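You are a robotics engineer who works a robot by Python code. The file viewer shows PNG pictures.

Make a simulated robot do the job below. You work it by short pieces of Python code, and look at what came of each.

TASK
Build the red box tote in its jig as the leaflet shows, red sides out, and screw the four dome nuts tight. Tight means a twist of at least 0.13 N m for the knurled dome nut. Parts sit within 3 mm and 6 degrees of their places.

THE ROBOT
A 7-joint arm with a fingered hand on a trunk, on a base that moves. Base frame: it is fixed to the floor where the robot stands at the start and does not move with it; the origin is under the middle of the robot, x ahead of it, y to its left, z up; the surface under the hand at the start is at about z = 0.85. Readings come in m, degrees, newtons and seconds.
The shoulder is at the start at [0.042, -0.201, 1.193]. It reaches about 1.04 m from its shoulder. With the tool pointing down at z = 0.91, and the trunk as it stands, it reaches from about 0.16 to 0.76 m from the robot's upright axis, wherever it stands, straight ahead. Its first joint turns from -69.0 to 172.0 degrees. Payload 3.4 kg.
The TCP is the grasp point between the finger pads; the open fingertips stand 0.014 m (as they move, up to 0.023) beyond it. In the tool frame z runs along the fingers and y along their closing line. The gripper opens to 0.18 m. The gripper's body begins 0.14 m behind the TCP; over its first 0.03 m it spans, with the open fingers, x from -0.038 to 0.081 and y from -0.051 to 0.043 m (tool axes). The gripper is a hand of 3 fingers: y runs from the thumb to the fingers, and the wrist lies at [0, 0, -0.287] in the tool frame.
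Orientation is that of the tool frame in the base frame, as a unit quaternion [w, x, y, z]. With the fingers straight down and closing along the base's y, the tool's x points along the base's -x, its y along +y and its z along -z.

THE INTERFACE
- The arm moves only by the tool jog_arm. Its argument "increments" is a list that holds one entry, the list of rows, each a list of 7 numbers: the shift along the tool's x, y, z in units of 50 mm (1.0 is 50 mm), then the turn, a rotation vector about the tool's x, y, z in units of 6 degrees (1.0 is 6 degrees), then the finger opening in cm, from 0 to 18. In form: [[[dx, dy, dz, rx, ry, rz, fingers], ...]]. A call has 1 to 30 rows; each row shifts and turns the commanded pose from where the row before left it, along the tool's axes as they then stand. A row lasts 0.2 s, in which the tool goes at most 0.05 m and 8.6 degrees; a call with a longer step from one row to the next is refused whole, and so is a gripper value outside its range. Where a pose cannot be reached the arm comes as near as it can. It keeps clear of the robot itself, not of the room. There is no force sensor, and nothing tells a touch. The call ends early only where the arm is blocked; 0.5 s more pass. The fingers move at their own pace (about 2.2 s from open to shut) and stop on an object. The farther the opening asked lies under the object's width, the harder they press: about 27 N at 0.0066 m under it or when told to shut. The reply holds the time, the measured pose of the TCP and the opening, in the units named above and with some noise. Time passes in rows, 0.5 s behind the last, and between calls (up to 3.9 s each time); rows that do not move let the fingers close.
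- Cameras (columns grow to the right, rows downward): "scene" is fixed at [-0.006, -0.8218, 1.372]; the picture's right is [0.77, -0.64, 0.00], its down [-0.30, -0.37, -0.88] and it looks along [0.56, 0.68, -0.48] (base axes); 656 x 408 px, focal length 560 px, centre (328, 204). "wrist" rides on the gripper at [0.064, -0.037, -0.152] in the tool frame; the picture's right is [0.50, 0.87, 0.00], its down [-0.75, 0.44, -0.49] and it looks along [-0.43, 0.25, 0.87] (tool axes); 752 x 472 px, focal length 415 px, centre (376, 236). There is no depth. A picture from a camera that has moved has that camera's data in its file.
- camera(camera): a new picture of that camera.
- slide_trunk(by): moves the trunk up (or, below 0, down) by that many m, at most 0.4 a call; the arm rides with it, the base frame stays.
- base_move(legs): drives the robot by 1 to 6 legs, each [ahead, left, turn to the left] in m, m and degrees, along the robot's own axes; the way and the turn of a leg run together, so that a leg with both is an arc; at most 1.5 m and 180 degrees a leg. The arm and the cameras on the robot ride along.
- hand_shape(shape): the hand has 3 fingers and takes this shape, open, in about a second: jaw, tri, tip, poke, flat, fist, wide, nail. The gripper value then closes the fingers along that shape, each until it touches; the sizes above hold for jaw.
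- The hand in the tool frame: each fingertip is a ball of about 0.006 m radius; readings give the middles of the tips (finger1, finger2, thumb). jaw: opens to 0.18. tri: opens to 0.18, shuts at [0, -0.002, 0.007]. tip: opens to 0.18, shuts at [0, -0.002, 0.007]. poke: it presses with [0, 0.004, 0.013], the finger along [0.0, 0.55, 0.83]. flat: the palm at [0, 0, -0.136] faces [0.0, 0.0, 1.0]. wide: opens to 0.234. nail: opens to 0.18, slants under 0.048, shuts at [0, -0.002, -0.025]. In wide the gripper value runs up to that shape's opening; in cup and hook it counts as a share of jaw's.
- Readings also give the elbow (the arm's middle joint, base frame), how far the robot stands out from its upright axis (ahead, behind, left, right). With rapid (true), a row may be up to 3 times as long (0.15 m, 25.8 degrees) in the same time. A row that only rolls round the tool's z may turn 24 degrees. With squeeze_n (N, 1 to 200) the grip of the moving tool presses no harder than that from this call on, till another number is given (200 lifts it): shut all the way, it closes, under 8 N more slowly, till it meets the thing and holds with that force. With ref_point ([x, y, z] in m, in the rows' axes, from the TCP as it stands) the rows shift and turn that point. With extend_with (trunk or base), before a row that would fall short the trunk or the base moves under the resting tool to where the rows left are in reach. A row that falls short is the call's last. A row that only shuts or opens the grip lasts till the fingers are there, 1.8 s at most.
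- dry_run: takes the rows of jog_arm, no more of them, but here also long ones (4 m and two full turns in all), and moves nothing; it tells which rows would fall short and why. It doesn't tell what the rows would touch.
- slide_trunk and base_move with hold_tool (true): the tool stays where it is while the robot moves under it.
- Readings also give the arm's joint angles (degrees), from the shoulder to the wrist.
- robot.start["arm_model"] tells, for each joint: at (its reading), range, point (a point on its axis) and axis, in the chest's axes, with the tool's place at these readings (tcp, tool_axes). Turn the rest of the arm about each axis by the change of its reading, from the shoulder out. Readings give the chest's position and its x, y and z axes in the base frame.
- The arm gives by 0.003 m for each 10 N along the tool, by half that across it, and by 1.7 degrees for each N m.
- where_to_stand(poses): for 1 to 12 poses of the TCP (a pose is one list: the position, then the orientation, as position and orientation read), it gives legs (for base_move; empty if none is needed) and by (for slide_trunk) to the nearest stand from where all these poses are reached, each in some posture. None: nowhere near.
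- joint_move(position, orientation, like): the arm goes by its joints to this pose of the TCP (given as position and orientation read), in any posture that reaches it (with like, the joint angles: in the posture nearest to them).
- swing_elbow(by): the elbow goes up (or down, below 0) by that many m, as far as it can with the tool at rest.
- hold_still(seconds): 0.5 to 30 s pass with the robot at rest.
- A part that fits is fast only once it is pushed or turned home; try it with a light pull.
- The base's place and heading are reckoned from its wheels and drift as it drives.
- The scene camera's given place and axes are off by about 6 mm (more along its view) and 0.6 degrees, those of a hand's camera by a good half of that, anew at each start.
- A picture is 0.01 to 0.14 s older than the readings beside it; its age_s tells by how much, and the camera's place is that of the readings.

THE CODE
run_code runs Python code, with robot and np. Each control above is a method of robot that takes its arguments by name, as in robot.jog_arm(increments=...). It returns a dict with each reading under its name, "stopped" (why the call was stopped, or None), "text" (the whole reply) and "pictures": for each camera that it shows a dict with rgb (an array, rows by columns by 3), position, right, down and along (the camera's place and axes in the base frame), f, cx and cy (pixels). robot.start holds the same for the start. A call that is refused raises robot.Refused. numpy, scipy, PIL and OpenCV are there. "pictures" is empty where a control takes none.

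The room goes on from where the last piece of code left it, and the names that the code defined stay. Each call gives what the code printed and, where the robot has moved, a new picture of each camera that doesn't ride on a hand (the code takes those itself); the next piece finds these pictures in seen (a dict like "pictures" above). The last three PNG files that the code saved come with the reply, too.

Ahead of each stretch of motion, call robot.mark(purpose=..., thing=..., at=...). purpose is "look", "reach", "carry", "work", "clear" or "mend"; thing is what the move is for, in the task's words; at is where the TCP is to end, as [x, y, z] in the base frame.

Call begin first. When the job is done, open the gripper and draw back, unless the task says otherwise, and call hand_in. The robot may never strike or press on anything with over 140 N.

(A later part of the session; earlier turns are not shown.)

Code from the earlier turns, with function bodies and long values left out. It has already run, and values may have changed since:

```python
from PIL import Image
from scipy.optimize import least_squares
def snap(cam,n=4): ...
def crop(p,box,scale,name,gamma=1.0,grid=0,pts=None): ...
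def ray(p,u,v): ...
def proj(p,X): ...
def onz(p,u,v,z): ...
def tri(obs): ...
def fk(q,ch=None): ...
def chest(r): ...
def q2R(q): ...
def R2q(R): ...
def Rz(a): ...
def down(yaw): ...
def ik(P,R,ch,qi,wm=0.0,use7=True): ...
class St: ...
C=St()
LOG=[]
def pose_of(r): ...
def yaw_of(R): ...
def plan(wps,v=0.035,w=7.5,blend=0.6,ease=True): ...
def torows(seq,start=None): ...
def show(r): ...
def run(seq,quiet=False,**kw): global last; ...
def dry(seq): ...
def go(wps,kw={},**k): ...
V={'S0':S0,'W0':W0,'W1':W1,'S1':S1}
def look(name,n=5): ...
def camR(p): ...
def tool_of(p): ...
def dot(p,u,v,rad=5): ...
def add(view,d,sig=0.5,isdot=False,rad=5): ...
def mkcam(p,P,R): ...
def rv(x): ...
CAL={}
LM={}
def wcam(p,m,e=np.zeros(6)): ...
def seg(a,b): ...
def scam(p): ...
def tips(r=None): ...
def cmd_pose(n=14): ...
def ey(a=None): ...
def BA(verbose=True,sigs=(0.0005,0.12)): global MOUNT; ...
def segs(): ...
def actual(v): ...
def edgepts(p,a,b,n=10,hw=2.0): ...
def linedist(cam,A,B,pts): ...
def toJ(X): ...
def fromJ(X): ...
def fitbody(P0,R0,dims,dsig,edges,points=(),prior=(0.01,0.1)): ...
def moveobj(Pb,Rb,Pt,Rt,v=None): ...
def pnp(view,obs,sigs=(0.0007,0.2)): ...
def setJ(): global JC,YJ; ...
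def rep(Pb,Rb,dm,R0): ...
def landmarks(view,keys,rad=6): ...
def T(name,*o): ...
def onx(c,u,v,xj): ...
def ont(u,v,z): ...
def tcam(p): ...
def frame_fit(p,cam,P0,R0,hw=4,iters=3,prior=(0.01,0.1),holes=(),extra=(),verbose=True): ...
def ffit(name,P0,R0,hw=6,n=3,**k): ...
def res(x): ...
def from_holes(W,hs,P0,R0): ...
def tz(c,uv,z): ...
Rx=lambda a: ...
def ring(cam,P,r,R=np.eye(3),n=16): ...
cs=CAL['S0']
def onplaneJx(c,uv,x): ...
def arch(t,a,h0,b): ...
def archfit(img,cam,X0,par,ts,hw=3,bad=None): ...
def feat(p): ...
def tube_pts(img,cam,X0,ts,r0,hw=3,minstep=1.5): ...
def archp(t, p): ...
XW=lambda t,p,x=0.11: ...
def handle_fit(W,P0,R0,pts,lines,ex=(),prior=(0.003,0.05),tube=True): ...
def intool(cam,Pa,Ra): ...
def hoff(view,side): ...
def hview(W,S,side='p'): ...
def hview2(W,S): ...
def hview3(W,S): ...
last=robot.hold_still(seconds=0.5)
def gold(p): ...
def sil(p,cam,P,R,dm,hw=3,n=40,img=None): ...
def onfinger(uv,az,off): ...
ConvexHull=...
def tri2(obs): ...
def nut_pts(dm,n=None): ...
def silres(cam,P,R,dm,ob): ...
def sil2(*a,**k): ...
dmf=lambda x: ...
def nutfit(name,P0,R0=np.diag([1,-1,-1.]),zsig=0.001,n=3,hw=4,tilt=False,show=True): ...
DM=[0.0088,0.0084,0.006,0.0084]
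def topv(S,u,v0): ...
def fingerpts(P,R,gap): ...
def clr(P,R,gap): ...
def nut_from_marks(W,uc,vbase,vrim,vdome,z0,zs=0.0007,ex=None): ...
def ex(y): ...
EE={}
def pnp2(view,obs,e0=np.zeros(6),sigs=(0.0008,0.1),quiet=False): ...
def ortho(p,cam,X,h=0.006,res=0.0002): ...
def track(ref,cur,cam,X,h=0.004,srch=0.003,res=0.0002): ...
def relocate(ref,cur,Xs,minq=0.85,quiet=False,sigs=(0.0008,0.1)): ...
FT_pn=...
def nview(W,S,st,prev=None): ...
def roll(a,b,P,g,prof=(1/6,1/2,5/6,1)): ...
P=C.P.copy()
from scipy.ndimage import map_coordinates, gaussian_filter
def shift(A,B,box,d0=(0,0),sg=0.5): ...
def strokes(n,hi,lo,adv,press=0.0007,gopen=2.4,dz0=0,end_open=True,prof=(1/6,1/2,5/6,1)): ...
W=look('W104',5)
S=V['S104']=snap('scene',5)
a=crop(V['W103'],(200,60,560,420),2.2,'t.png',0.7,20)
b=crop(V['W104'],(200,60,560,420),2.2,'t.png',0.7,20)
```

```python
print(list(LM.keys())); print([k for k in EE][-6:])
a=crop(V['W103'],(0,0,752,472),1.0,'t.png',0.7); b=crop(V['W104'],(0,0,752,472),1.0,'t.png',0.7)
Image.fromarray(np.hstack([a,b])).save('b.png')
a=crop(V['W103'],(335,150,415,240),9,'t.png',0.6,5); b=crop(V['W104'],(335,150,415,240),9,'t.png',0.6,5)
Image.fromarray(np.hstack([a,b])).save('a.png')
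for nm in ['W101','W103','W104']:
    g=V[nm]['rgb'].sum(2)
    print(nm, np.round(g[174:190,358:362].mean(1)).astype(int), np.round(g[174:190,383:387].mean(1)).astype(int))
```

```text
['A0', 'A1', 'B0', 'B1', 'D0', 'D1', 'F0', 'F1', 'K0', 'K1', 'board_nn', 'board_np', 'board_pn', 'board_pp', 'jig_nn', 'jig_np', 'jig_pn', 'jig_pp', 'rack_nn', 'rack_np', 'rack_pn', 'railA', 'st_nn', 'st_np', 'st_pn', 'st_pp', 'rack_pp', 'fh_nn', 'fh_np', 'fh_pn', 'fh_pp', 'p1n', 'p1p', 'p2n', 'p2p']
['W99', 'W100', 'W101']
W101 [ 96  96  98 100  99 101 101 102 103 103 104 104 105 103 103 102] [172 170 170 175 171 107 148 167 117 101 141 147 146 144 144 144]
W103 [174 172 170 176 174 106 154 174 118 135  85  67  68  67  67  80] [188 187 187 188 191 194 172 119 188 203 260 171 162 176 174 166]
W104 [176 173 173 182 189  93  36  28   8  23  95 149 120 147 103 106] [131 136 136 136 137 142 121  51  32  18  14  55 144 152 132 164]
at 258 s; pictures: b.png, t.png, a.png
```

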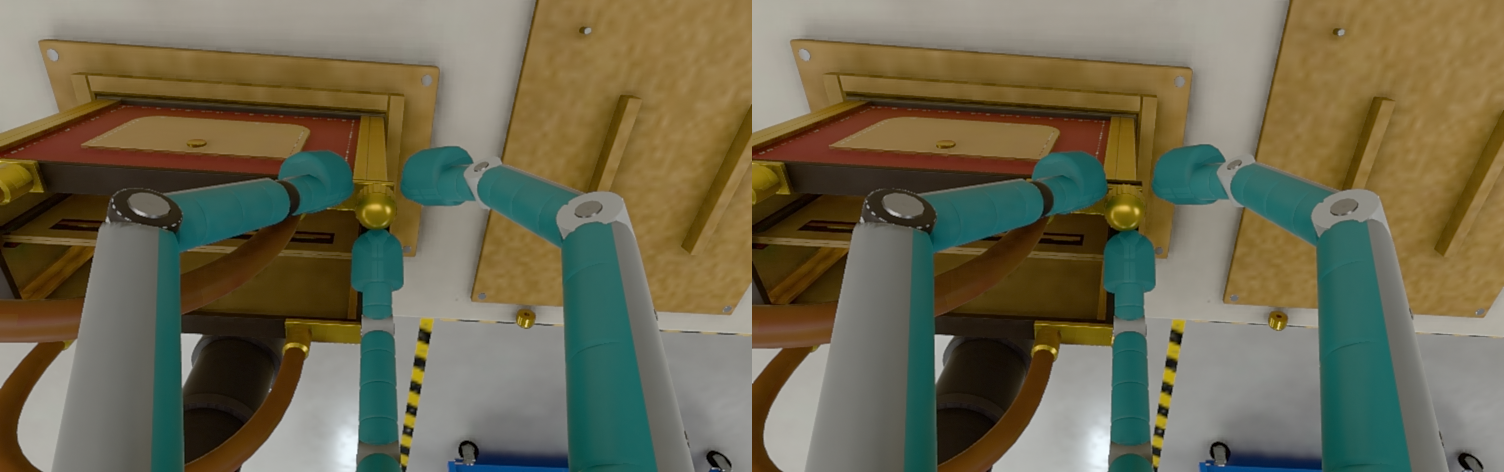

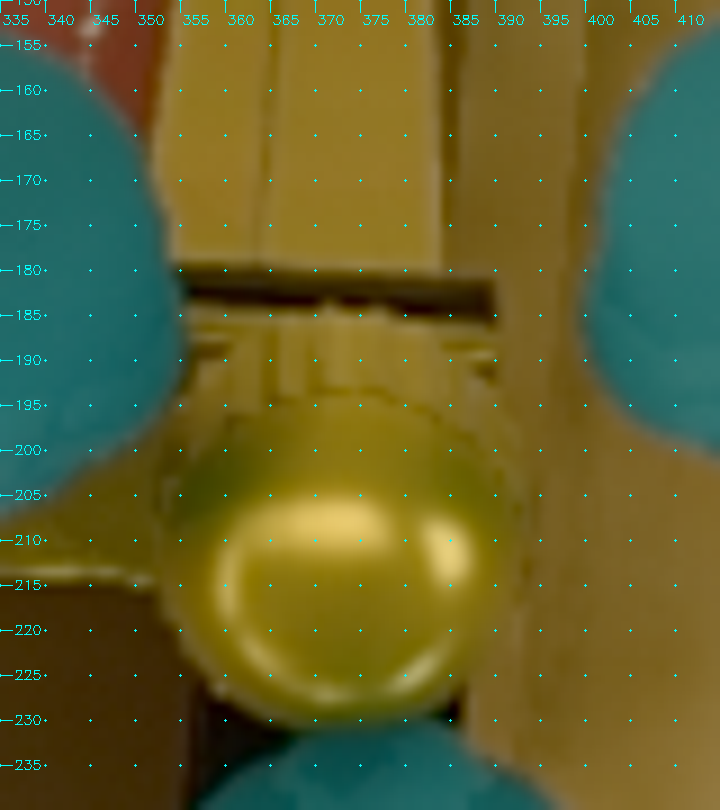

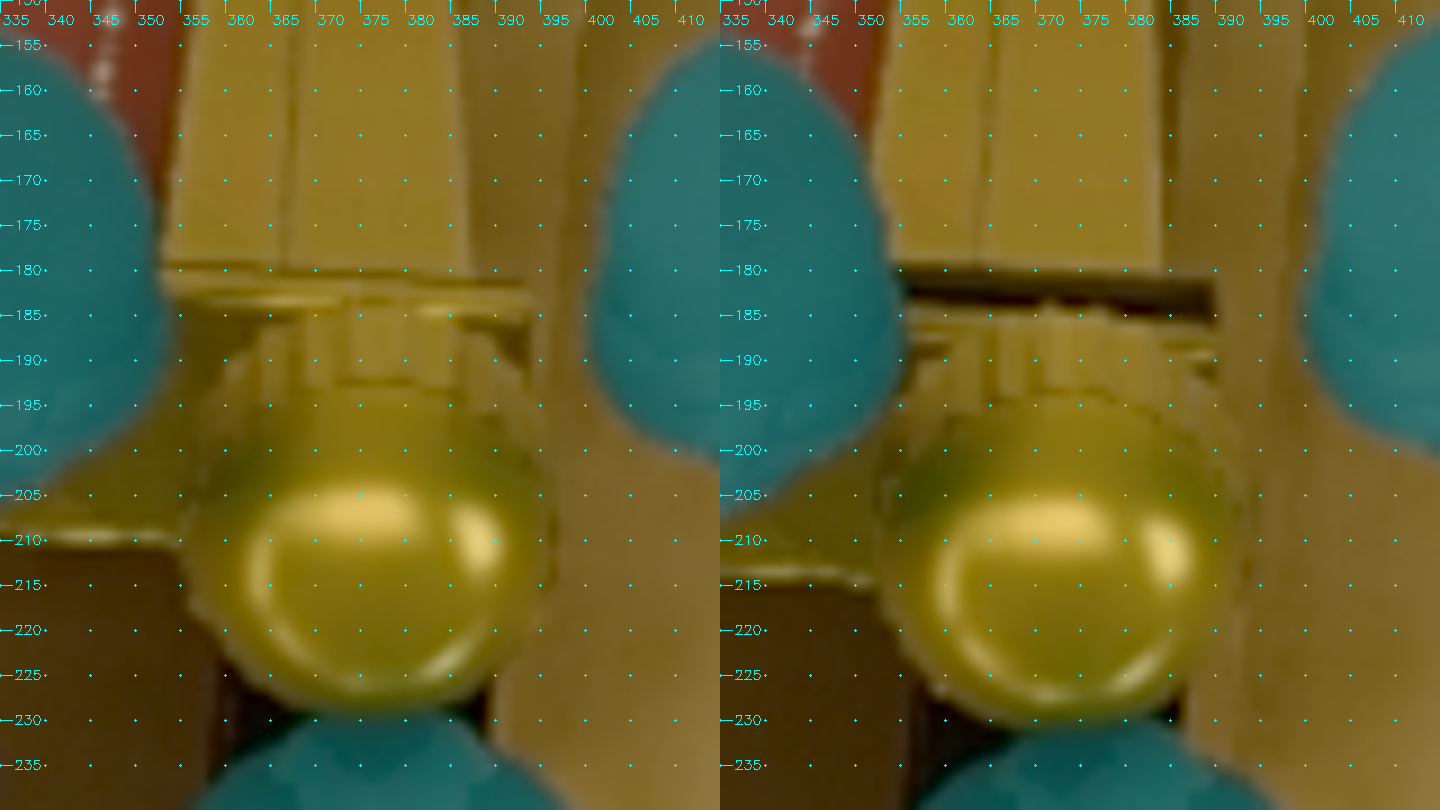

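```python
def featset(ref,uvz):
    return [tz(CAL[ref],np.array(u[:2],float),u[2]) for u in uvz]
relocate('W99','W103',FT_pn)
FIX=[LM[k] for k in('jig_pn','jig_pp','jig_nn','board_nn','board_np')]
FIX+=featset('W103',[(588,32,0.868),(630,98,0.871),(690,250,0.871),(400,98,0.873),(76,76,0.873)])
CAL['W104']=None
relocate('W103','W104',FIX,sigs=(0.002,0.3))
def dome3d(Wa,Wb,Sa,Sb,X,wbox,sbox):
    dw,q1=shift(V[Wa],V[Wb],wbox); ds,q2=shift(V[Sa],V[Sb],sbox)
    uw=proj(CAL[Wa],X)+dw; us=proj(cs,X)+ds
    f=lambda d: np.r_[(proj(CAL[Wb],X+d)-uw)/0.2,(proj(cs,X+d)-us)/0.1]
    s=least_squares(f,np.zeros(3),x_scale=0.001,max_nfev=10); print('dw',dw,'ds',ds,'disp mm',s.x*1000,'res',s.fun.round(1),q1,q2); return s.x
Xd=tz(CAL['W103'],np.array([376,214.]),1.0215); print(Xd)
dome3d('W103','W104','S103','S104',Xd,(360,202,392,228),(288,143,296,150))
for nm,uvz in dict(pocket=(300,130,0.92),stud=(197,144,0.94),post=(368,170,0.98),ftab=(300,330,1.0035),slot=(318,238,0.97)).items():
    X=tz(CAL['W103'],np.array(uvz[:2],float),uvz[2]); u,v=uvz[:2]
    d,q=shift(V['W103'],V['W104'],(u-12,v-9,u+12,v+9)); X2=tz(CAL['W104'],np.array(uvz[:2])+d,uvz[2]); print(nm,d.round(2),round(q,2),((X2-X)*1000).round(2))
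```

```text
match [0.98, 0.99, 0.19, 0.96, 0.95, 0.98, 0.99, 0.91]
W103 e [ 0.2452 -0.6403 -1.0865] [-0.0575  0.2167 -0.1369] res [-0.2 -0.1 -0.8 -0.2  0.1 -0.6 -0.8  2.8  0.2  0.2  0.9 -0.7  0.2  0.4]
match [0.99, 0.99, 0.97, 1.0, 0.96, 0.99, 1.0, 0.99, 0.98, 0.99]
W104 e [-0.681   0.3407 -0.2215] [-0.0573  0.1887 -0.1742] res [-0.2 -0.1 -0.2 -0.2  0.6  0.2 -0.   0.1 -0.2 -0.1  0.6 -0.1 -0.4 -0.   0.   0.1 -0.3  0.1  0.2  0.2]
[ 0.4969 -0.138   1.0215]
dw [-3.4144  1.3055] ds [-0.325  -0.1466] disp mm [ 0.3976  1.4636 -0.3028] res [ 0.  -0.1 -0.1 -0. ] 0.9950201231908293 0.9670908527883346
pocket [-2.22  0.79] 1.0 [0.3  1.46 0.  ]
stud [-3.04  1.1 ] 0.97 [-0.03  1.65  0.  ]
post [1.45 0.5 ] 0.27 [ 0.52 -0.61  0.  ]
ftab [-3.26  2.03] 0.98 [0.18 1.43 0.  ]
slot [0.35 1.75] 0.84 [-0.13 -0.26  0.  ]
at 258 s; pictures: none, as the robot has not moved
```

```python
Xd=Xd+np.array([0.0004,0.00146,-0.0003])
Pa,Ra=actual('W104'); print('actual',Pa,'dome',Xd,'off',(Xd-Pa)*1000)
W=V['W104']; yn=nut_from_marks(W,372.6,183.2,193.5,231,0.0102); print('nut base world',Pa+Ra@yn, 'off', Ra@yn*1000)
print([ (a,round(clr(Pa,down(a),2.4),1)) for a in (144,141,138,82,79,76)])
```

```text
actual [ 0.4969 -0.1386  1.0191] dome [ 0.4973 -0.1365  1.0212] off [0.3321 2.0489 2.0855]
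nut in tool [-1.1756 -1.758  10.0073] [ 0.   2.3 -1.7 -0.5 -0.3]
nut base world [ 0.497  -0.1365  1.0091] off [  0.0858   2.1215 -10.0055]
[(144, np.float64(11.6)), (141, np.float64(13.3)), (138, np.float64(14.9)), (82, np.float64(13.5)), (79, np.float64(11.8)), (76, np.float64(10.1))]
at 258 s; pictures: none, as the robot has not moved
```

```python
P=C.P+[0.0002,0.0020,0]
seq=[(P.copy(),down(141),2.4)]
C0=C.P.copy(); C.P=P; s2=strokes(6,141,79,0.00012,press=0.0007); C.P=C0
run(seq+s2[:25],rapid=True,squeeze_n=8); run(s2[25:55],rapid=True); run(s2[55:],rapid=True)
W=look('W105',5); S=V['S105']=snap('scene',5)
relocate('W103','W105',FIX,sigs=(0.002,0.3))
d=dome3d('W104','W105','S104','S105',Xd,(357,203,389,229),(288,143,296,150))
print(actual('W105')[0])
nview(W,S,'st_pn')
```

```text
t 266.3 P [ 0.496  -0.1362  1.0183] err mm [-0.8  0.7 -0.8] rot err [-0.06  0.25 -0.03] yaw 79.0 gap 0.0153 q [80.0, 65.7, -76.7, 102.0, -93.8, 94.7, 46.4] stopped None
t 278.4 P [ 0.4966 -0.1379  1.0186] err mm [-0.2 -1.  -0.2] rot err [ 0.02  0.16 -0.03] yaw 79.0 gap 0.0162 q [79.8, 65.8, -76.8, 101.9, -93.9, 94.4, 46.2] stopped None
t 280.6 P [ 0.4976 -0.1363  1.0202] err mm [0.8 0.6 0.7] rot err [ 0.29 -0.22  0.1 ] yaw 141.1 gap 0.0239 q [79.1, 65.7, -75.9, 101.9, -94.0, 94.5, -15.8] stopped None
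match [0.99, 0.99, 0.0, 0.0, 0.97, 0.99, 0.99, 0.99, 0.99, 0.95]
W105 e [ 1.1572  1.1214 -0.6279] [-0.005   0.2301 -0.1208] res [ 0.1  0.1  0.  -0.3  0.5  0.1 -0.1  0.1  0.1  0.2  0.1 -0.4 -0.6  0.3 -0.  -0.1]
dw [5.4507 3.1997] ds [-0.4722  0.4335] disp mm [-0.6592  0.2964 -0.7247] res [-0.2  0.2  0.5  0.2] 0.9827472830231075 0.9464735549797355
[ 0.4977 -0.1363  1.0179]
at 281 s; pictures: scene, t.png, a.png
```

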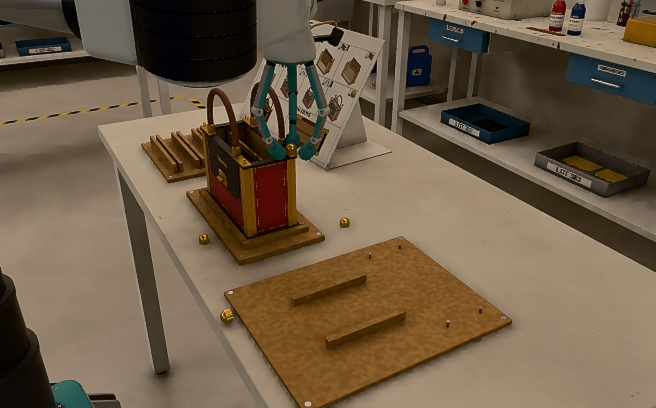

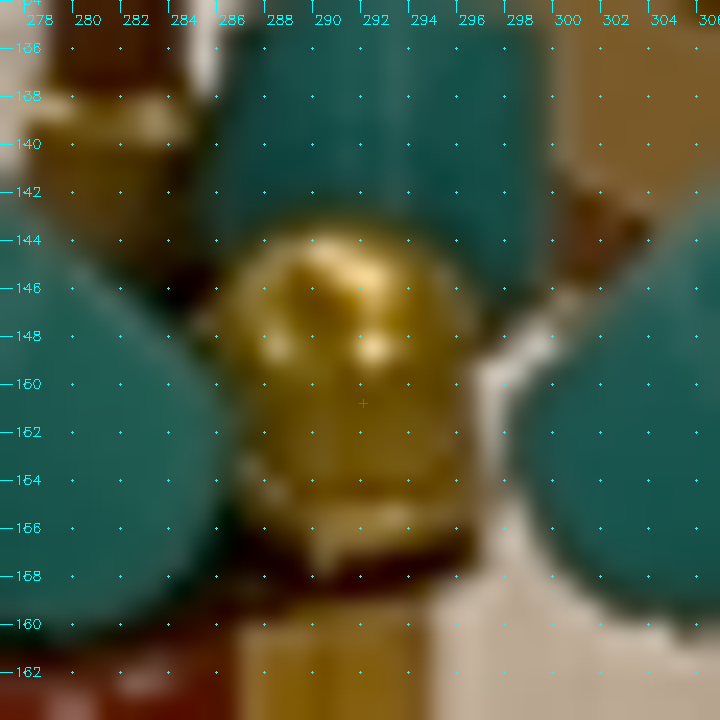

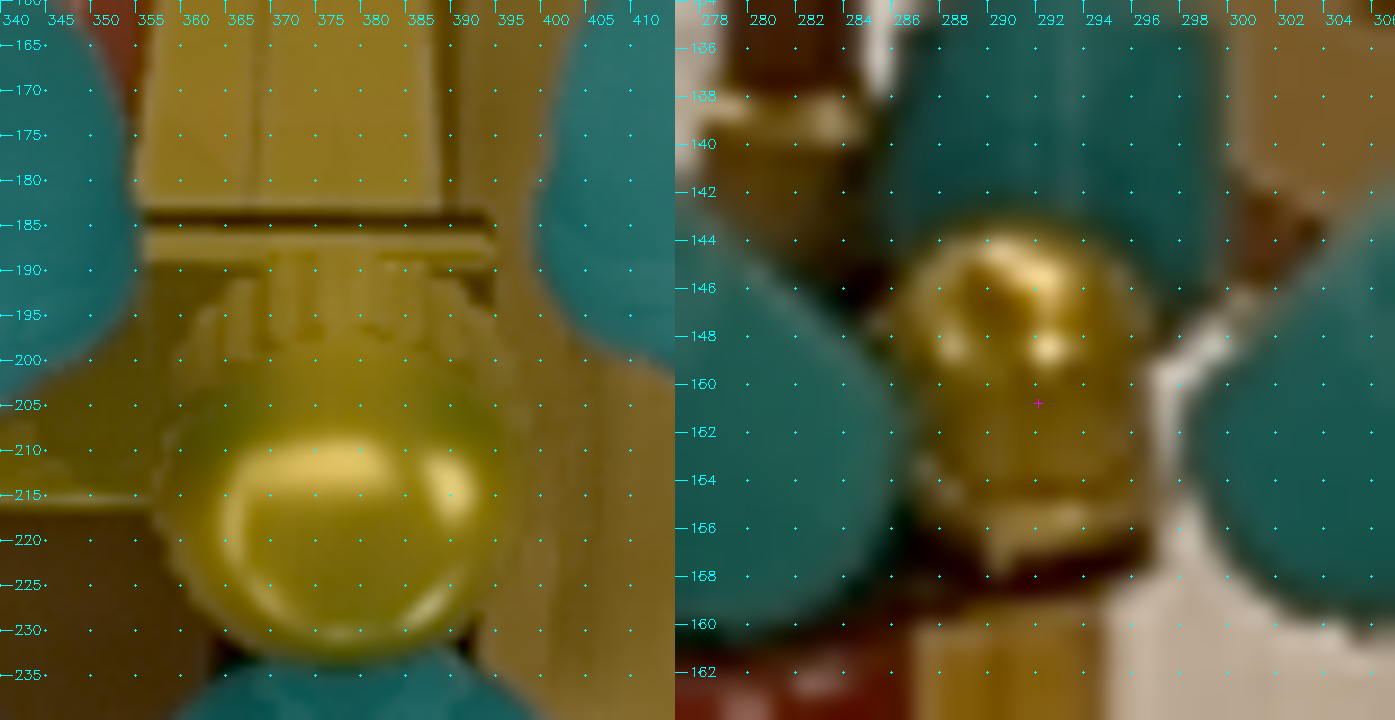

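```python
Xd=Xd+d
def ratchet(n,hi,lo,dz=0,gopen=2.4,P=None,last_open=True):
    P=C.P.copy() if P is None else P.copy(); seq=[]; A=hi-lo
    for i in range(n):
        P=P-[0,0,dz]
        for f in (0.025,0.24,0.585,0.90,0.975): seq.append((P.copy(),down(hi-A*f),0))
        if i==n-1 and not last_open: seq.append((P.copy(),down(lo),0)); break
        seq.append((P.copy(),down(lo),gopen))
        for f in (0.22,0.58,0.91,1): seq.append((P.copy(),down(lo+A*f),gopen))
    return seq
P=C.P+[-0.0005,0,0.0022]
t0=last['clock']
run([(P.copy(),down(142),2.4)]+ratchet(9,142,79,0.00007,P=P)[:-1],squeeze_n=10)
W=look('W106',5); S=V['S106']=snap('scene',5)
relocate('W103','W106',FIX,sigs=(0.002,0.3))
d=dome3d('W105','W106','S105','S106',Xd,(362,206,394,232),(287,143,295,150))
print(actual('W106')[0],Xd+d)
nview(W,S,'st_pn')
```

```text
t 287.2 P [ 0.497  -0.1357  1.0227] err mm [0.7 1.2 1.3] rot err [ 0.06 -0.15 -0.02] yaw 136.3 gap 0.0227 q [79.8, 65.9, -76.2, 102.1, -93.7, 94.6, -10.8] stopped None
t 293.8 P [ 0.4969 -0.1358  1.0202] err mm [ 0.6  1.1 -1. ] rot err [-0.09 -0.21 -0.02] yaw 136.3 gap 0.0235 q [78.3, 65.7, -75.2, 102.1, -94.6, 94.4, -10.9] stopped None
t 300.4 P [ 0.4971 -0.1358  1.0201] err mm [ 0.8  1.1 -0.9] rot err [ 0.06 -0.15 -0.02] yaw 136.3 gap 0.0245 q [80.5, 65.8, -77.1, 101.9, -93.5, 94.3, -11.0] stopped None
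match [0.98, 0.99, 0.0, 0.0, 0.94, 0.18, 0.99, 0.99, 0.97, 0.97]
W106 e [-0.5818  0.6629 -0.391 ] [ 0.001   0.2068 -0.4025] res [ 0.3 -0.2 -0.  -0.4 -0.2 -0.1 -0.3  0.4  0.4 -0.2 -0.1  0.3 -0.1  0.3]
dw [-1.8845 -2.7015] ds [0.3043 0.3617] disp mm [ 0.3181 -0.0436 -0.6115] res [ 0.3 -0.6 -1.2 -0.5] 0.9732613009896196 0.9520317156511857
[ 0.4975 -0.137   1.0191] [ 0.4969 -0.1363  1.0199]
at 300 s; pictures: scene, t.png, a.png
```

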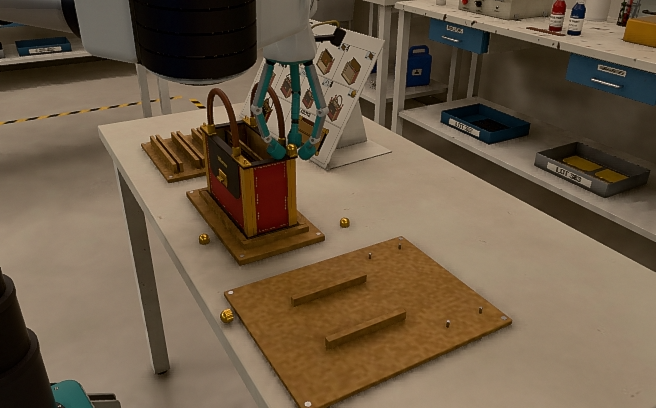

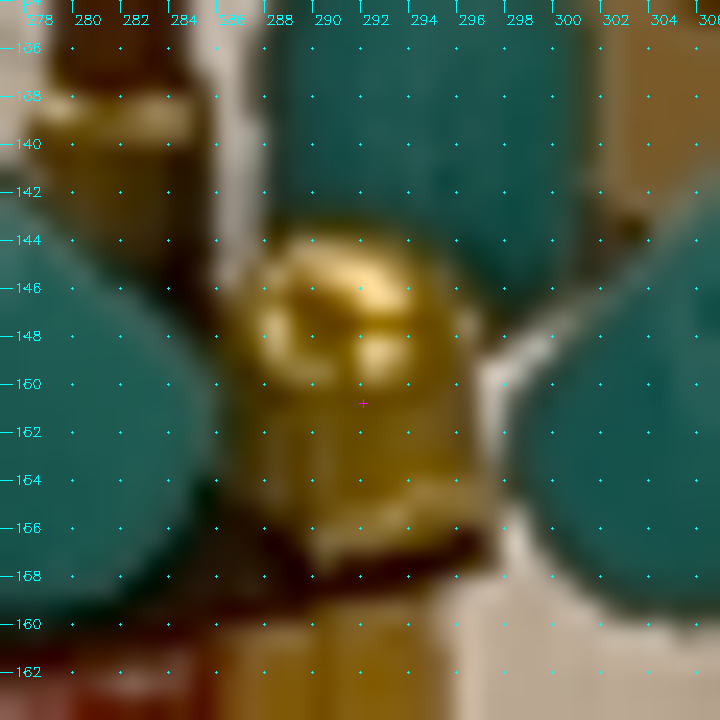

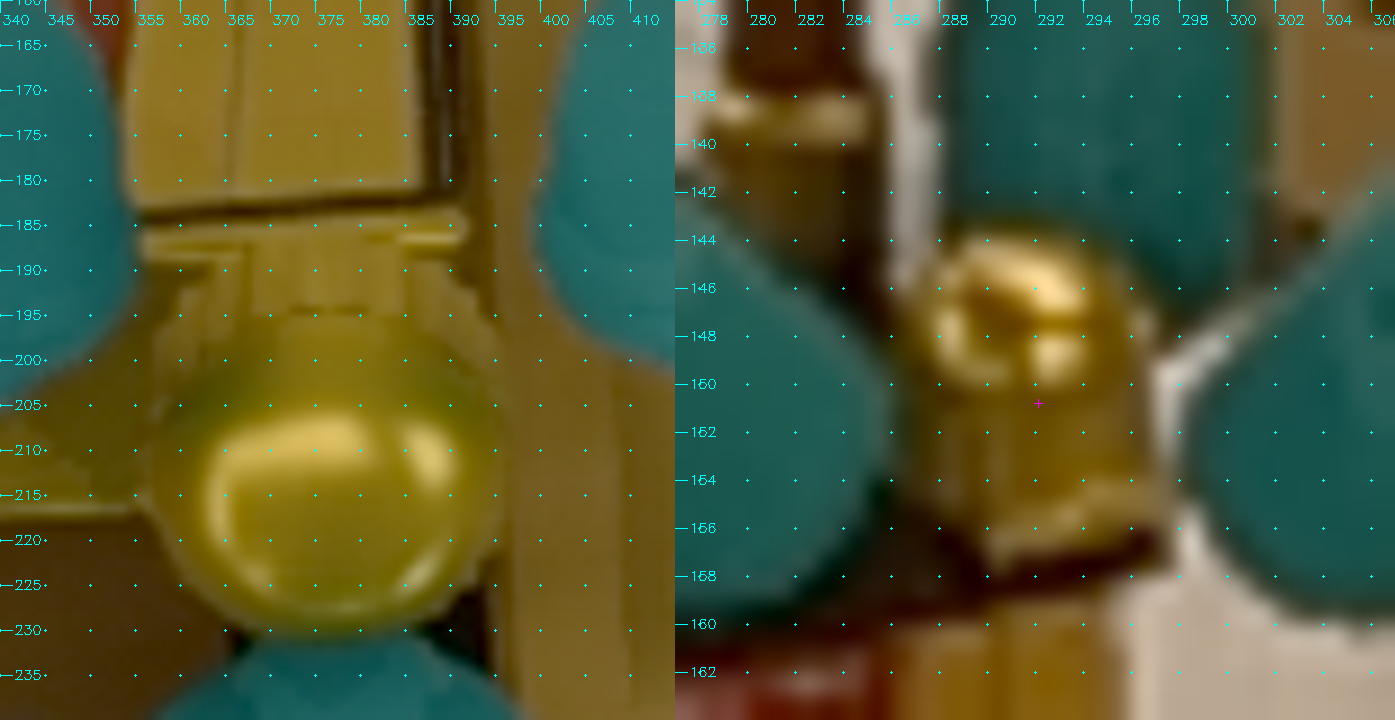

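```python
Xd=Xd+d
def ratchet(n,hi,lo,dz=0,gopen=2.35,P=None,last_open=True):
    P=C.P.copy() if P is None else P.copy(); seq=[]; A=hi-lo
    for i in range(n):
        P=P-[0,0,dz]
        seq+=[(P.copy(),down(hi),0)]
        for f in (0.015,0.20,0.55,0.86,0.97): seq.append((P.copy(),down(hi-A*f),0))
        seq.append((P.copy(),down(lo+A*0.015),0))
        if i==n-1 and not last_open: seq.append((P.copy(),down(lo),0)); break
        seq.append((P.copy(),down(lo),gopen))
        for f in (0.20,0.55,0.86,0.98): seq.append((P.copy(),down(lo+A*f),gopen))
    return seq
P=C.P+[-0.0003,0.0002,0]
run([(P.copy(),down(141.7),2.35)]); run(ratchet(10,143,78,0.00003,P=P),squeeze_n=10)
W=look('W107',5); S=V['S107']=snap('scene',5)
relocate('W103','W107',FIX,sigs=(0.002,0.3))
d=dome3d('W106','W107','S106','S107',Xd,(360,204,392,230),(287,143,295,151))
print(actual('W107')[0],Xd+d)
print('from 103'); dome3d('W103','W107','S103','S107',np.array([0.4969,-0.138,1.0215]),(360,202,392,228),(288,143,296,150))
nview(W,S,'st_pn')
```

```text
t 301.2 P [ 0.4995 -0.1366  1.0192] err mm [ 3.5  0.1 -1.8] rot err [-0.11 -0.32  0.02] yaw 141.7 gap 0.0229 q [80.4, 65.9, -77.0, 102.1, -93.9, 94.2, -16.3] stopped None
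t 307.8 P [ 0.4966 -0.1364  1.0199] err mm [ 0.6  0.3 -1. ] rot err [0.09 0.07 0.07] yaw 80.0 gap 0.0153 q [77.1, 65.6, -73.7, 102.0, -94.8, 95.1, 45.3] stopped None
t 314.5 P [ 0.4969 -0.1359  1.0218] err mm [0.9 0.8 0.9] rot err [ 0.22 -0.08  0.02] yaw 141.7 gap 0.0231 q [79.2, 65.8, -76.3, 102.1, -94.1, 94.2, -16.3] stopped None
t 321.1 P [ 0.4959 -0.1367  1.0197] err mm [-0.1  0.  -1.1] rot err [ 0.21 -0.42  0.07] yaw 80.0 gap 0.014 q [77.2, 65.7, -73.8, 102.2, -94.9, 94.9, 45.2] stopped None
t 327.8 P [ 0.4961 -0.1363  1.0198] err mm [ 0.1  0.4 -0.9] rot err [ 0.11 -0.04  0.23] yaw 141.9 gap 0.0243 q [79.9, 65.9, -76.7, 102.2, -93.8, 94.2, -16.5] stopped None
match [0.98, 0.99, 0.49, 0.0, 0.96, 0.99, 0.99, 0.99, 0.98, 0.98]
W107 e [ 0.6563 -0.0148 -0.0904] [-0.0094  0.2343 -0.2767] res [ 0.1 -0.1 -0.  -0.1 -0.5  0.   0.2  0.1 -0.4 -0.2  0.3  0.1  0.2 -0.  -0.1  0.2]
dw [ 0.6053 -3.8039] ds [0.1478 0.6313] disp mm [ 0.1195 -0.4424 -1.0661] res [-0.3  0.4  0.9  0.4] 0.9628394109284888 0.9267851060269343
[ 0.4965 -0.137   1.019 ] [ 0.4971 -0.1367  1.0188]
from 103
dw [ 0.7835 -2.0408] ds [-0.4435  1.2314] disp mm [ 0.1635  1.2831 -2.6885] res [-0.3  0.4  1.   0.4] 0.9889334070881053 0.9407404231874622
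at 328 s; pictures: scene, t.png, a.png
```

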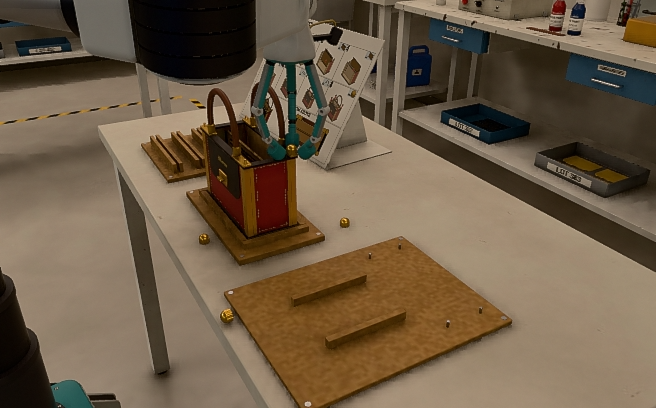

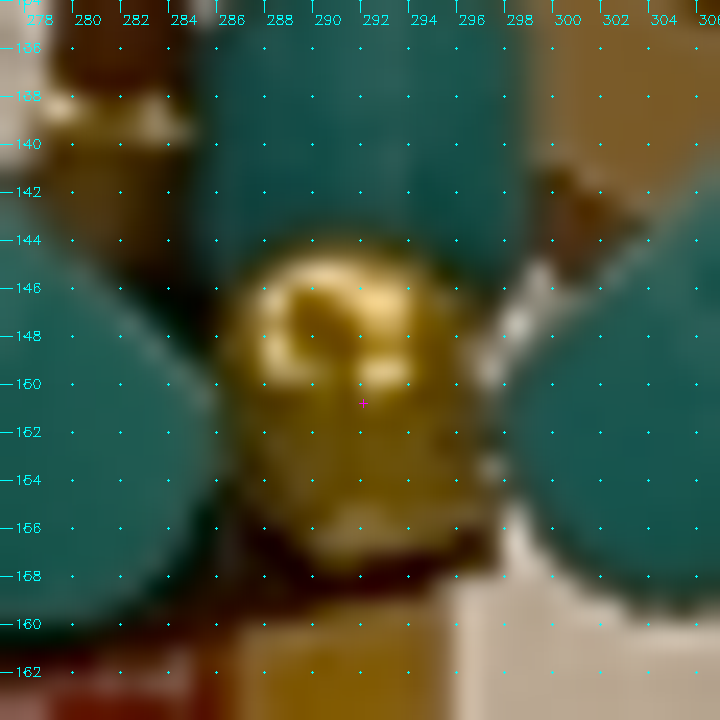

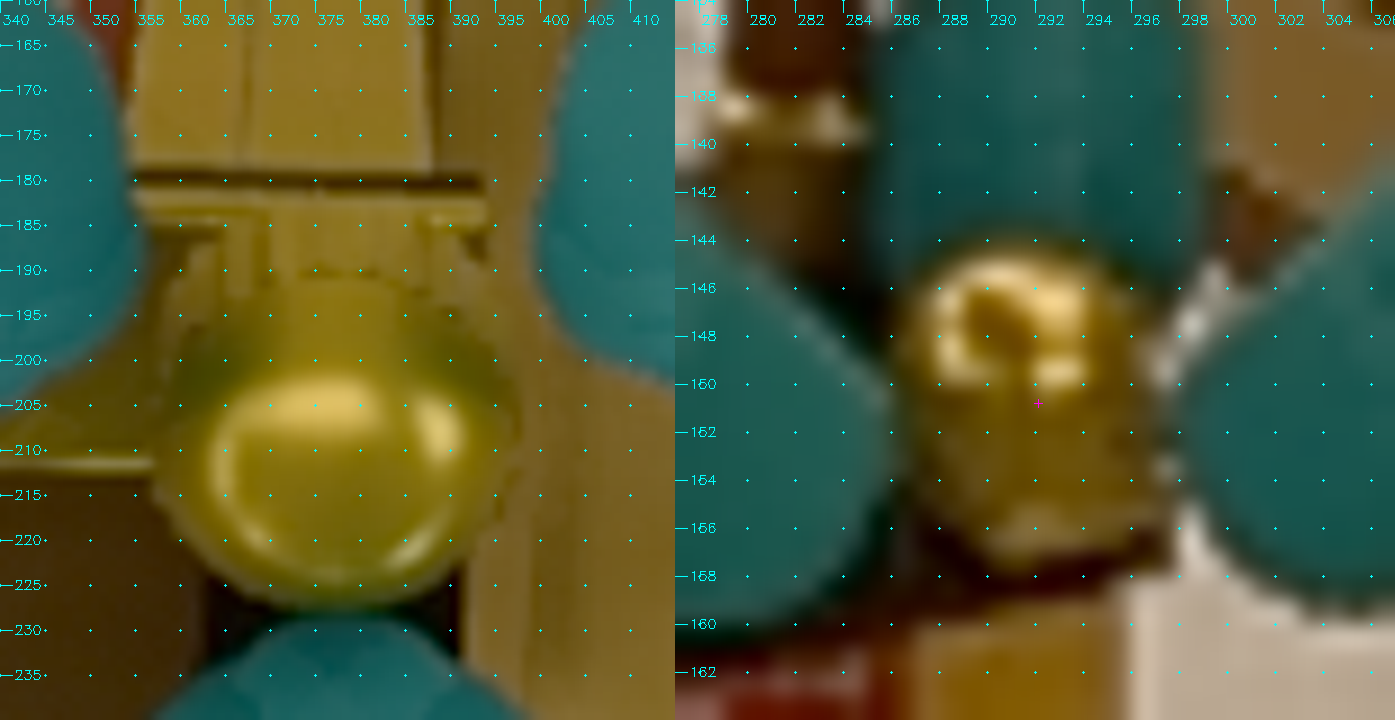

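```python
Xd=Xd+d
run(ratchet(15,143,78,0.00005,P=C.P+[0.0002,0.0002,0]),squeeze_n=10)
W=look('W108',5); S=V['S108']=snap('scene',5)
relocate('W103','W108',FIX,sigs=(0.002,0.3))
d=dome3d('W107','W108','S107','S108',Xd,(360,200,392,226),(287,144,295,151))
print(actual('W108')[0],Xd+d)
print('from 103'); dome3d('W103','W108','S103','S108',np.array([0.4969,-0.138,1.0215]),(360,202,392,228),(288,143,296,150))
nview(W,S,'st_pn')
```

```text
t 334.3 P [ 0.4983 -0.1357  1.0207] err mm [2.1 0.8 0.1] rot err [-0.1  -0.24 -0.18] yaw 79.8 gap 0.0128 q [79.3, 65.7, -75.6, 102.2, -94.2, 94.9, 45.8] stopped None
t 340.9 P [ 0.4978 -0.1354  1.0208] err mm [1.6 1.1 0.3] rot err [ 0.03 -0.25  0.02] yaw 141.7 gap 0.0218 q [80.7, 66.0, -77.6, 102.4, -93.8, 94.0, -16.0] stopped None
t 347.6 P [ 0.4964 -0.1383  1.0188] err mm [ 0.2 -1.8 -1.5] rot err [-0.16  0.01 -0.25] yaw 79.7 gap 0.0098 q [79.0, 65.7, -75.5, 102.1, -94.3, 95.0, 45.7] stopped None
t 354.2 P [ 0.4968 -0.1358  1.021 ] err mm [0.6 0.7 0.8] rot err [ 0.11 -0.04  0.02] yaw 141.7 gap 0.0224 q [79.6, 65.7, -76.7, 102.0, -93.9, 94.2, -16.1] stopped None
t 360.9 P [ 0.4958 -0.1365  1.0192] err mm [-0.4  0.  -0.9] rot err [ 0.18  0.15 -0.18] yaw 79.8 gap 0.0139 q [78.6, 65.7, -75.7, 102.0, -94.3, 94.5, 45.7] stopped None
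t 367.6 P [ 0.4988 -0.1355  1.0195] err mm [ 2.6  1.  -0.5] rot err [-0.11 -0.32 -0.13] yaw 141.6 gap 0.0234 q [78.3, 65.7, -75.3, 102.3, -94.8, 94.3, -16.0] stopped None
match [0.98, 0.98, 0.47, 0.0, 0.96, 0.99, 0.99, 1.0, 0.98, 0.98]
W108 e [-0.3963 -1.1793 -0.2645] [-0.0924  0.2444 -0.1609] res [ 0.  -0.   0.1  0.  -0.1  0.1  0.6  0.  -0.5 -0.   0.1 -0.  -0.1 -0.1 -0.1  0.1]
dw [1.546  2.7235] ds [0.0333 0.3614] disp mm [-0.0336  0.0814 -0.6059] res [ 0.2 -0.3 -0.7 -0.3] 0.9930600046539674 0.9674901941814756
[ 0.4975 -0.1364  1.0178] [ 0.497  -0.1366  1.0182]
from 103
dw [2.3522 0.6823] ds [-0.3877  1.6064] disp mm [ 0.131   1.3503 -3.3022] res [-0.   0.   0.1  0. ] 0.989251683839627 0.948141223293057
at 368 s; pictures: scene, t.png, a.png
```

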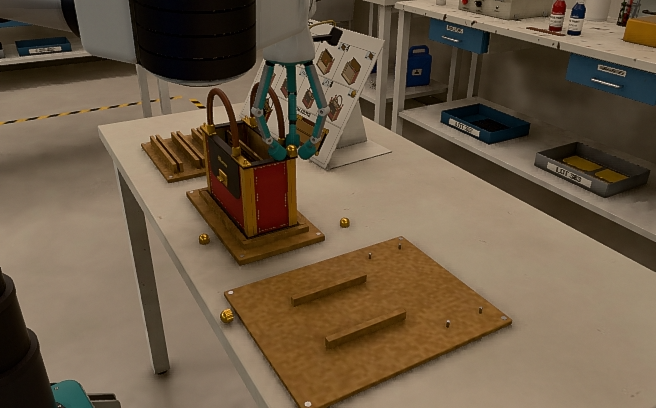

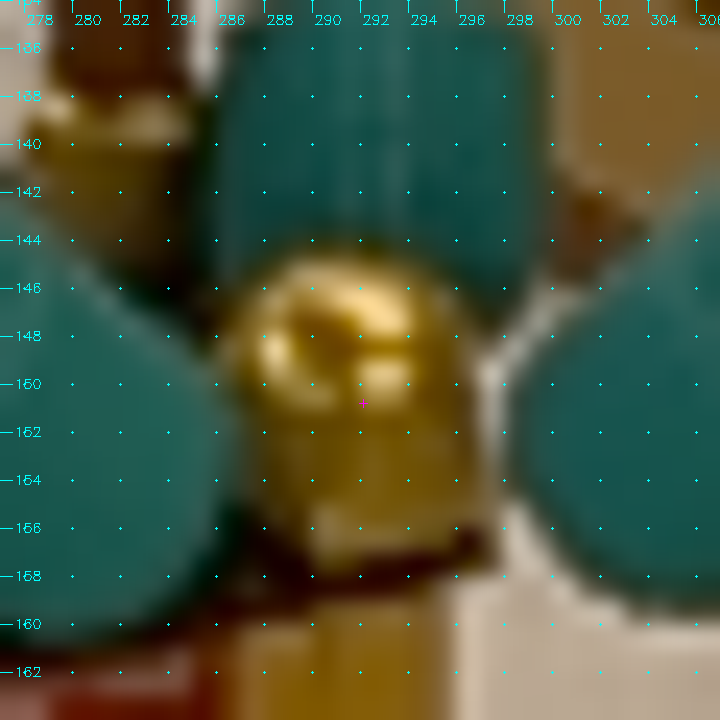

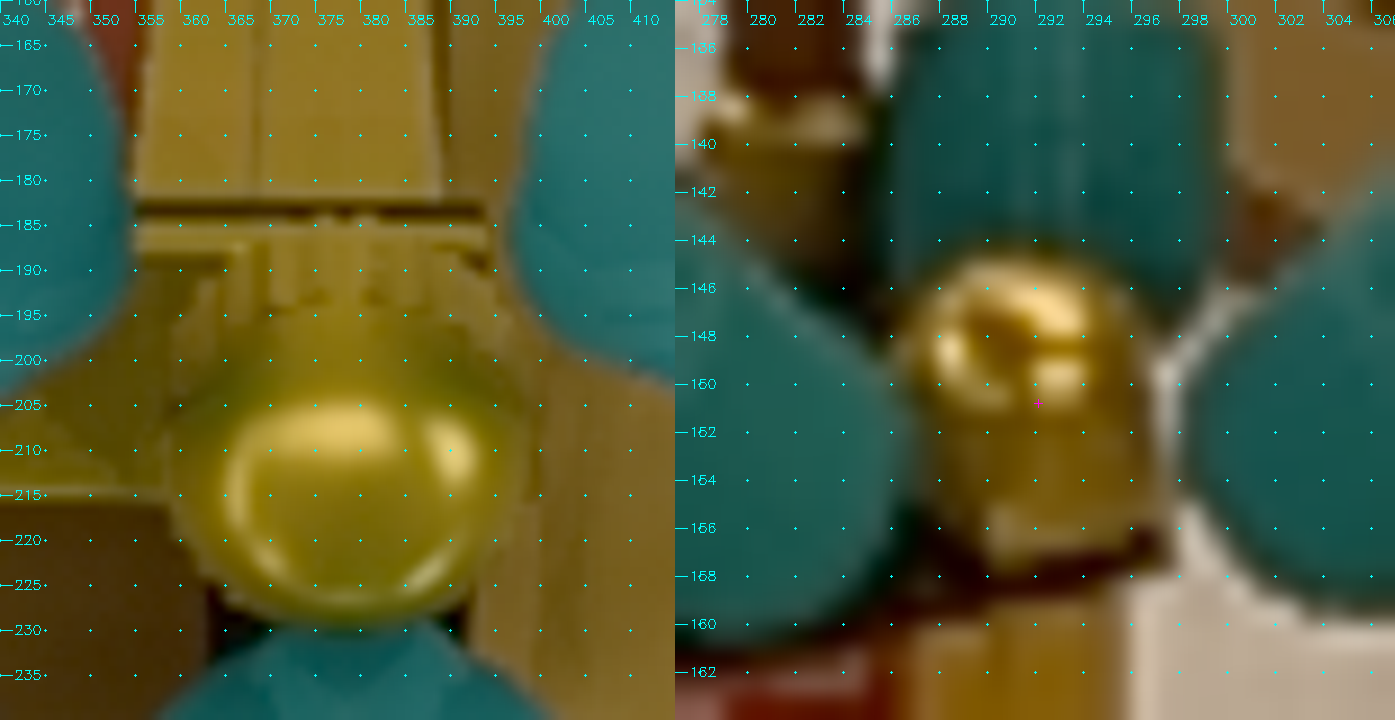

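```python
print(DM)
Xd=Xd+d
def ov(view,cam,P,box,sc):
    U=proj(cam,P+nut_pts(DM)); return crop(view,box,sc,'t.png',0.6,0,np.vstack([U[ConvexHull(U).vertices][::2],U[72:144:4]]))
stp=LM['st_pn']+[0.0002,0.0014,0]
o=[]
for zb in (1.0035,1.006):
    Pn=np.r_[stp[:2],zb]
    o.append(np.hstack([ov(V['W108'],CAL['W108'],Pn,(348,175,408,235),8),ov(V['S108'],cs,Pn,(280,139,304,163),20)]))
Image.fromarray(np.vstack(o)).save('a.png')
```

```text
[0.0088, 0.0084, 0.006, 0.0084]
at 368 s; pictures: t.png, a.png
```

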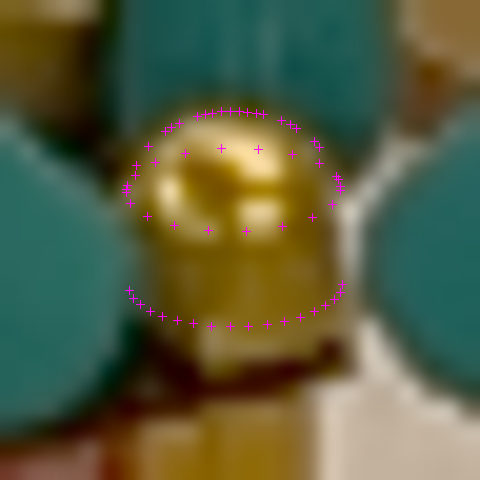

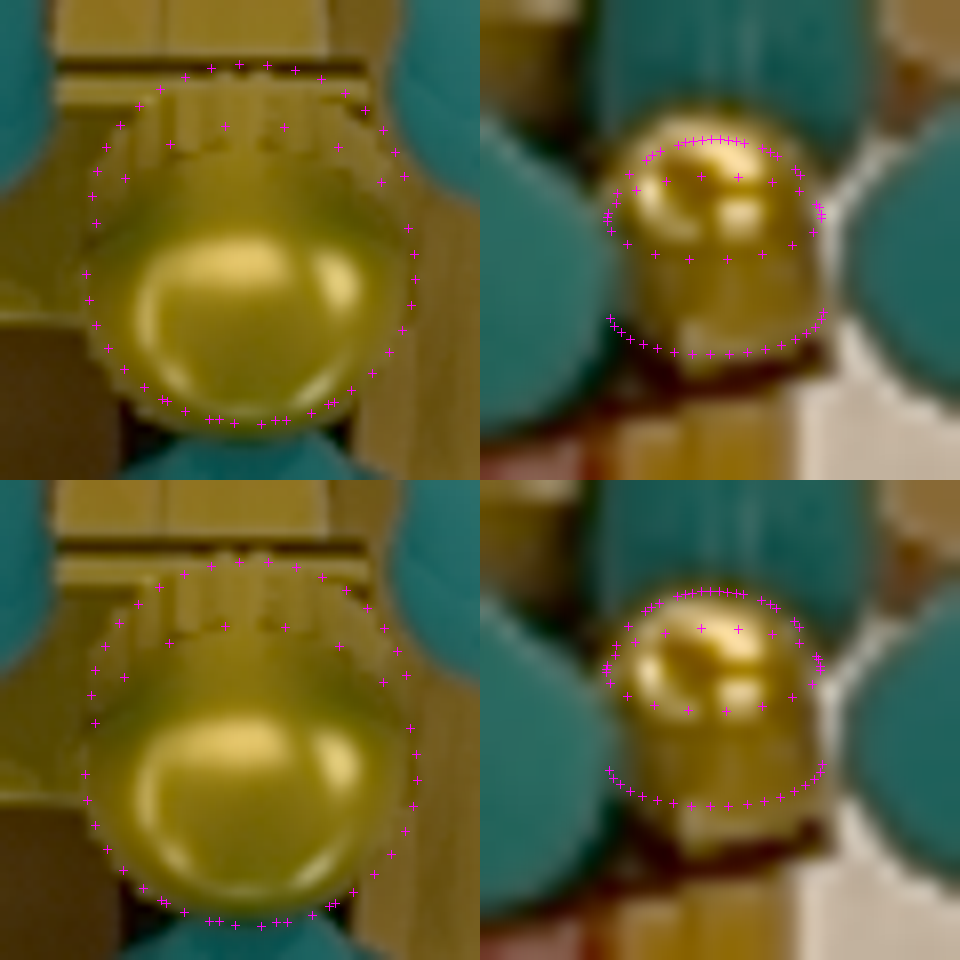

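```python
for P_,R_,g_,r in LOG[-24:]:
    ft=np.array(r['fingertips'])*1000
    print(r['clock'],g_,round(yaw_of(R_),1),'cmdz',round(P_[2],4),'z',r['position'][2],'gap',r['finger_gap'],'rad',np.hypot(ft[:,0],ft[:,1]).round(1),'az',np.degrees(np.arctan2(ft[:,1],ft[:,0])).round(0),'z',ft[:,2])
def enh(W,box,sc):
    a=W['rgb'][box[1]:box[3],box[0]:box[2]].sum(2); lo,hi=np.percentile(a,[25,90]); a=np.clip((a-lo)/(hi-lo),0,1)*255
    return np.array(Image.fromarray(a.astype(np.uint8)).resize((a.shape[1]*sc,a.shape[0]*sc),Image.BICUBIC))
Image.fromarray(np.vstack([np.hstack([enh(V[k],(352,178,402,204),10) for k in ks]) for ks in (['W103','W104','W105'],['W106','W107','W108'])])).save('a.png')
W=V['W102']; a=crop(W,(243,18,283,58),14,'t.png',0.8); b=crop(W,(706,6,746,46),14,'t.png',0.8); Image.fromarray(np.hstack([a,b])).save('b.png')
```

```text
237.5 0.0 145.0 cmdz 0.8752 z 0.875 gap 0.0161 rad [11.4 14.  12.1] az [ 31. 151. -88.] z [7.2 7.1 5.1]
240.2 0.0 144.0 cmdz 1.0453 z 1.0461 gap 0.0153 rad [12.3 12.9 12.1] az [ 35. 146. -88.] z [7.2 7.2 6.7]
241.5 0.0 144.0 cmdz 1.0277 z 1.0286 gap 0.015 rad [12.3 13.8 12.1] az [ 35. 152. -88.] z [7.2 6.7 6.7]
242.5 0.0 144.0 cmdz 1.0232 z 1.0233 gap 0.015 rad [11.9 13.5 13.6] az [ 37. 149. -90.] z [6.1 6.5 6.8]
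244.2 0 76.0 cmdz 1.022 z 1.0231 gap 0.016 rad [12.6 13.6 12.3] az [ 30. 152. -89.] z [6.3 6.1 7.1]
246.5 2.4 144.0 cmdz 1.022 z 1.0222 gap 0.025 rad [18.8 17.1 18.9] az [ 30. 150. -90.] z [6.5 7.2 6.9]
257.5 2.4 144.0 cmdz 1.0202 z 1.0196 gap 0.0255 rad [18.8 18.2 17.9] az [ 30. 151. -90.] z [6.5 6.5 7.2]
266.3 0 79.0 cmdz 1.0191 z 1.0183 gap 0.0153 rad [11.4 13.9 13.3] az [ 27. 137. -91.] z [7.2 6.6 7.4]
278.4 0 79.0 cmdz 1.0188 z 1.0186 gap 0.0162 rad [10.3 14.6 12.4] az [ 16. 138. -90.] z [7.6 7.5 6.4]
280.6 2.4 141.0 cmdz 1.0195 z 1.0202 gap 0.0239 rad [18.7 16.5 19. ] az [ 28. 148. -89.] z [7.  7.  6.3]
287.2 2.4 136.3 cmdz 1.0214 z 1.0227 gap 0.0227 rad [18.9 18.2 19. ] az [ 28. 149. -89.] z [8.2 7.2 6.3]
293.8 2.4 136.3 cmdz 1.0212 z 1.0202 gap 0.0235 rad [18.3 18.4 19. ] az [ 29. 148. -89.] z [7.1 7.  6.3]
300.4 2.4 136.3 cmdz 1.021 z 1.0201 gap 0.0245 rad [18.3 18.3 19. ] az [ 29. 152. -89.] z [7.1 8.9 6.3]
301.2 2.35 141.7 cmdz 1.021 z 1.0192 gap 0.0229 rad [18.3 18.3 18.2] az [ 29. 152. -89.] z [7.1 8.9 7.9]
307.8 0 80.0 cmdz 1.0209 z 1.0199 gap 0.0153 rad [12.5 13.9 11.1] az [ 25. 133. -91.] z [7.4 6.6 5.1]
314.5 2.35 141.7 cmdz 1.0209 z 1.0218 gap 0.0231 rad [18.1 18.1 17.9] az [ 28. 147. -90.] z [6.6 6.2 7.5]
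321.1 0 80.0 cmdz 1.0208 z 1.0197 gap 0.014 rad [12.6 13.7 12. ] az [ 24. 134. -88.] z [7.1 7.  6.9]
327.8 2.35 141.7 cmdz 1.0207 z 1.0198 gap 0.0243 rad [18.1 17.4 18.4] az [ 29. 151. -89.] z [7.1 7.1 6.6]
334.3 0 80.0 cmdz 1.0206 z 1.0207 gap 0.0128 rad [10.3  9.2  8.7] az [ 21. 150. -93.] z [5.6 5.9 4.5]
340.9 2.35 141.7 cmdz 1.0205 z 1.0208 gap 0.0218 rad [17.3 18.7 17.5] az [ 28. 145. -90.] z [6.6 7.  6.6]
347.6 0 80.0 cmdz 1.0203 z 1.0188 gap 0.0098 rad [4.4 9.7 8.5] az [  0. 114. -86.] z [4.9 5.4 5.1]
354.2 2.35 141.7 cmdz 1.0202 z 1.021 gap 0.0224 rad [17.6 18.1 17. ] az [ 32. 148. -88.] z [7.2 7.1 6.7]
360.9 0 80.0 cmdz 1.0201 z 1.0192 gap 0.0139 rad [ 9.2  8.  11.7] az [ 66. 133. -90.] z [5.5 5.3 5.8]
367.6 2.35 141.7 cmdz 1.02 z 1.0195 gap 0.0234 rad [16.8 18.3 18. ] az [ 28. 145. -90.] z [5.9 7.2 6.6]
at 368 s; pictures: a.png, t.png, b.png
```

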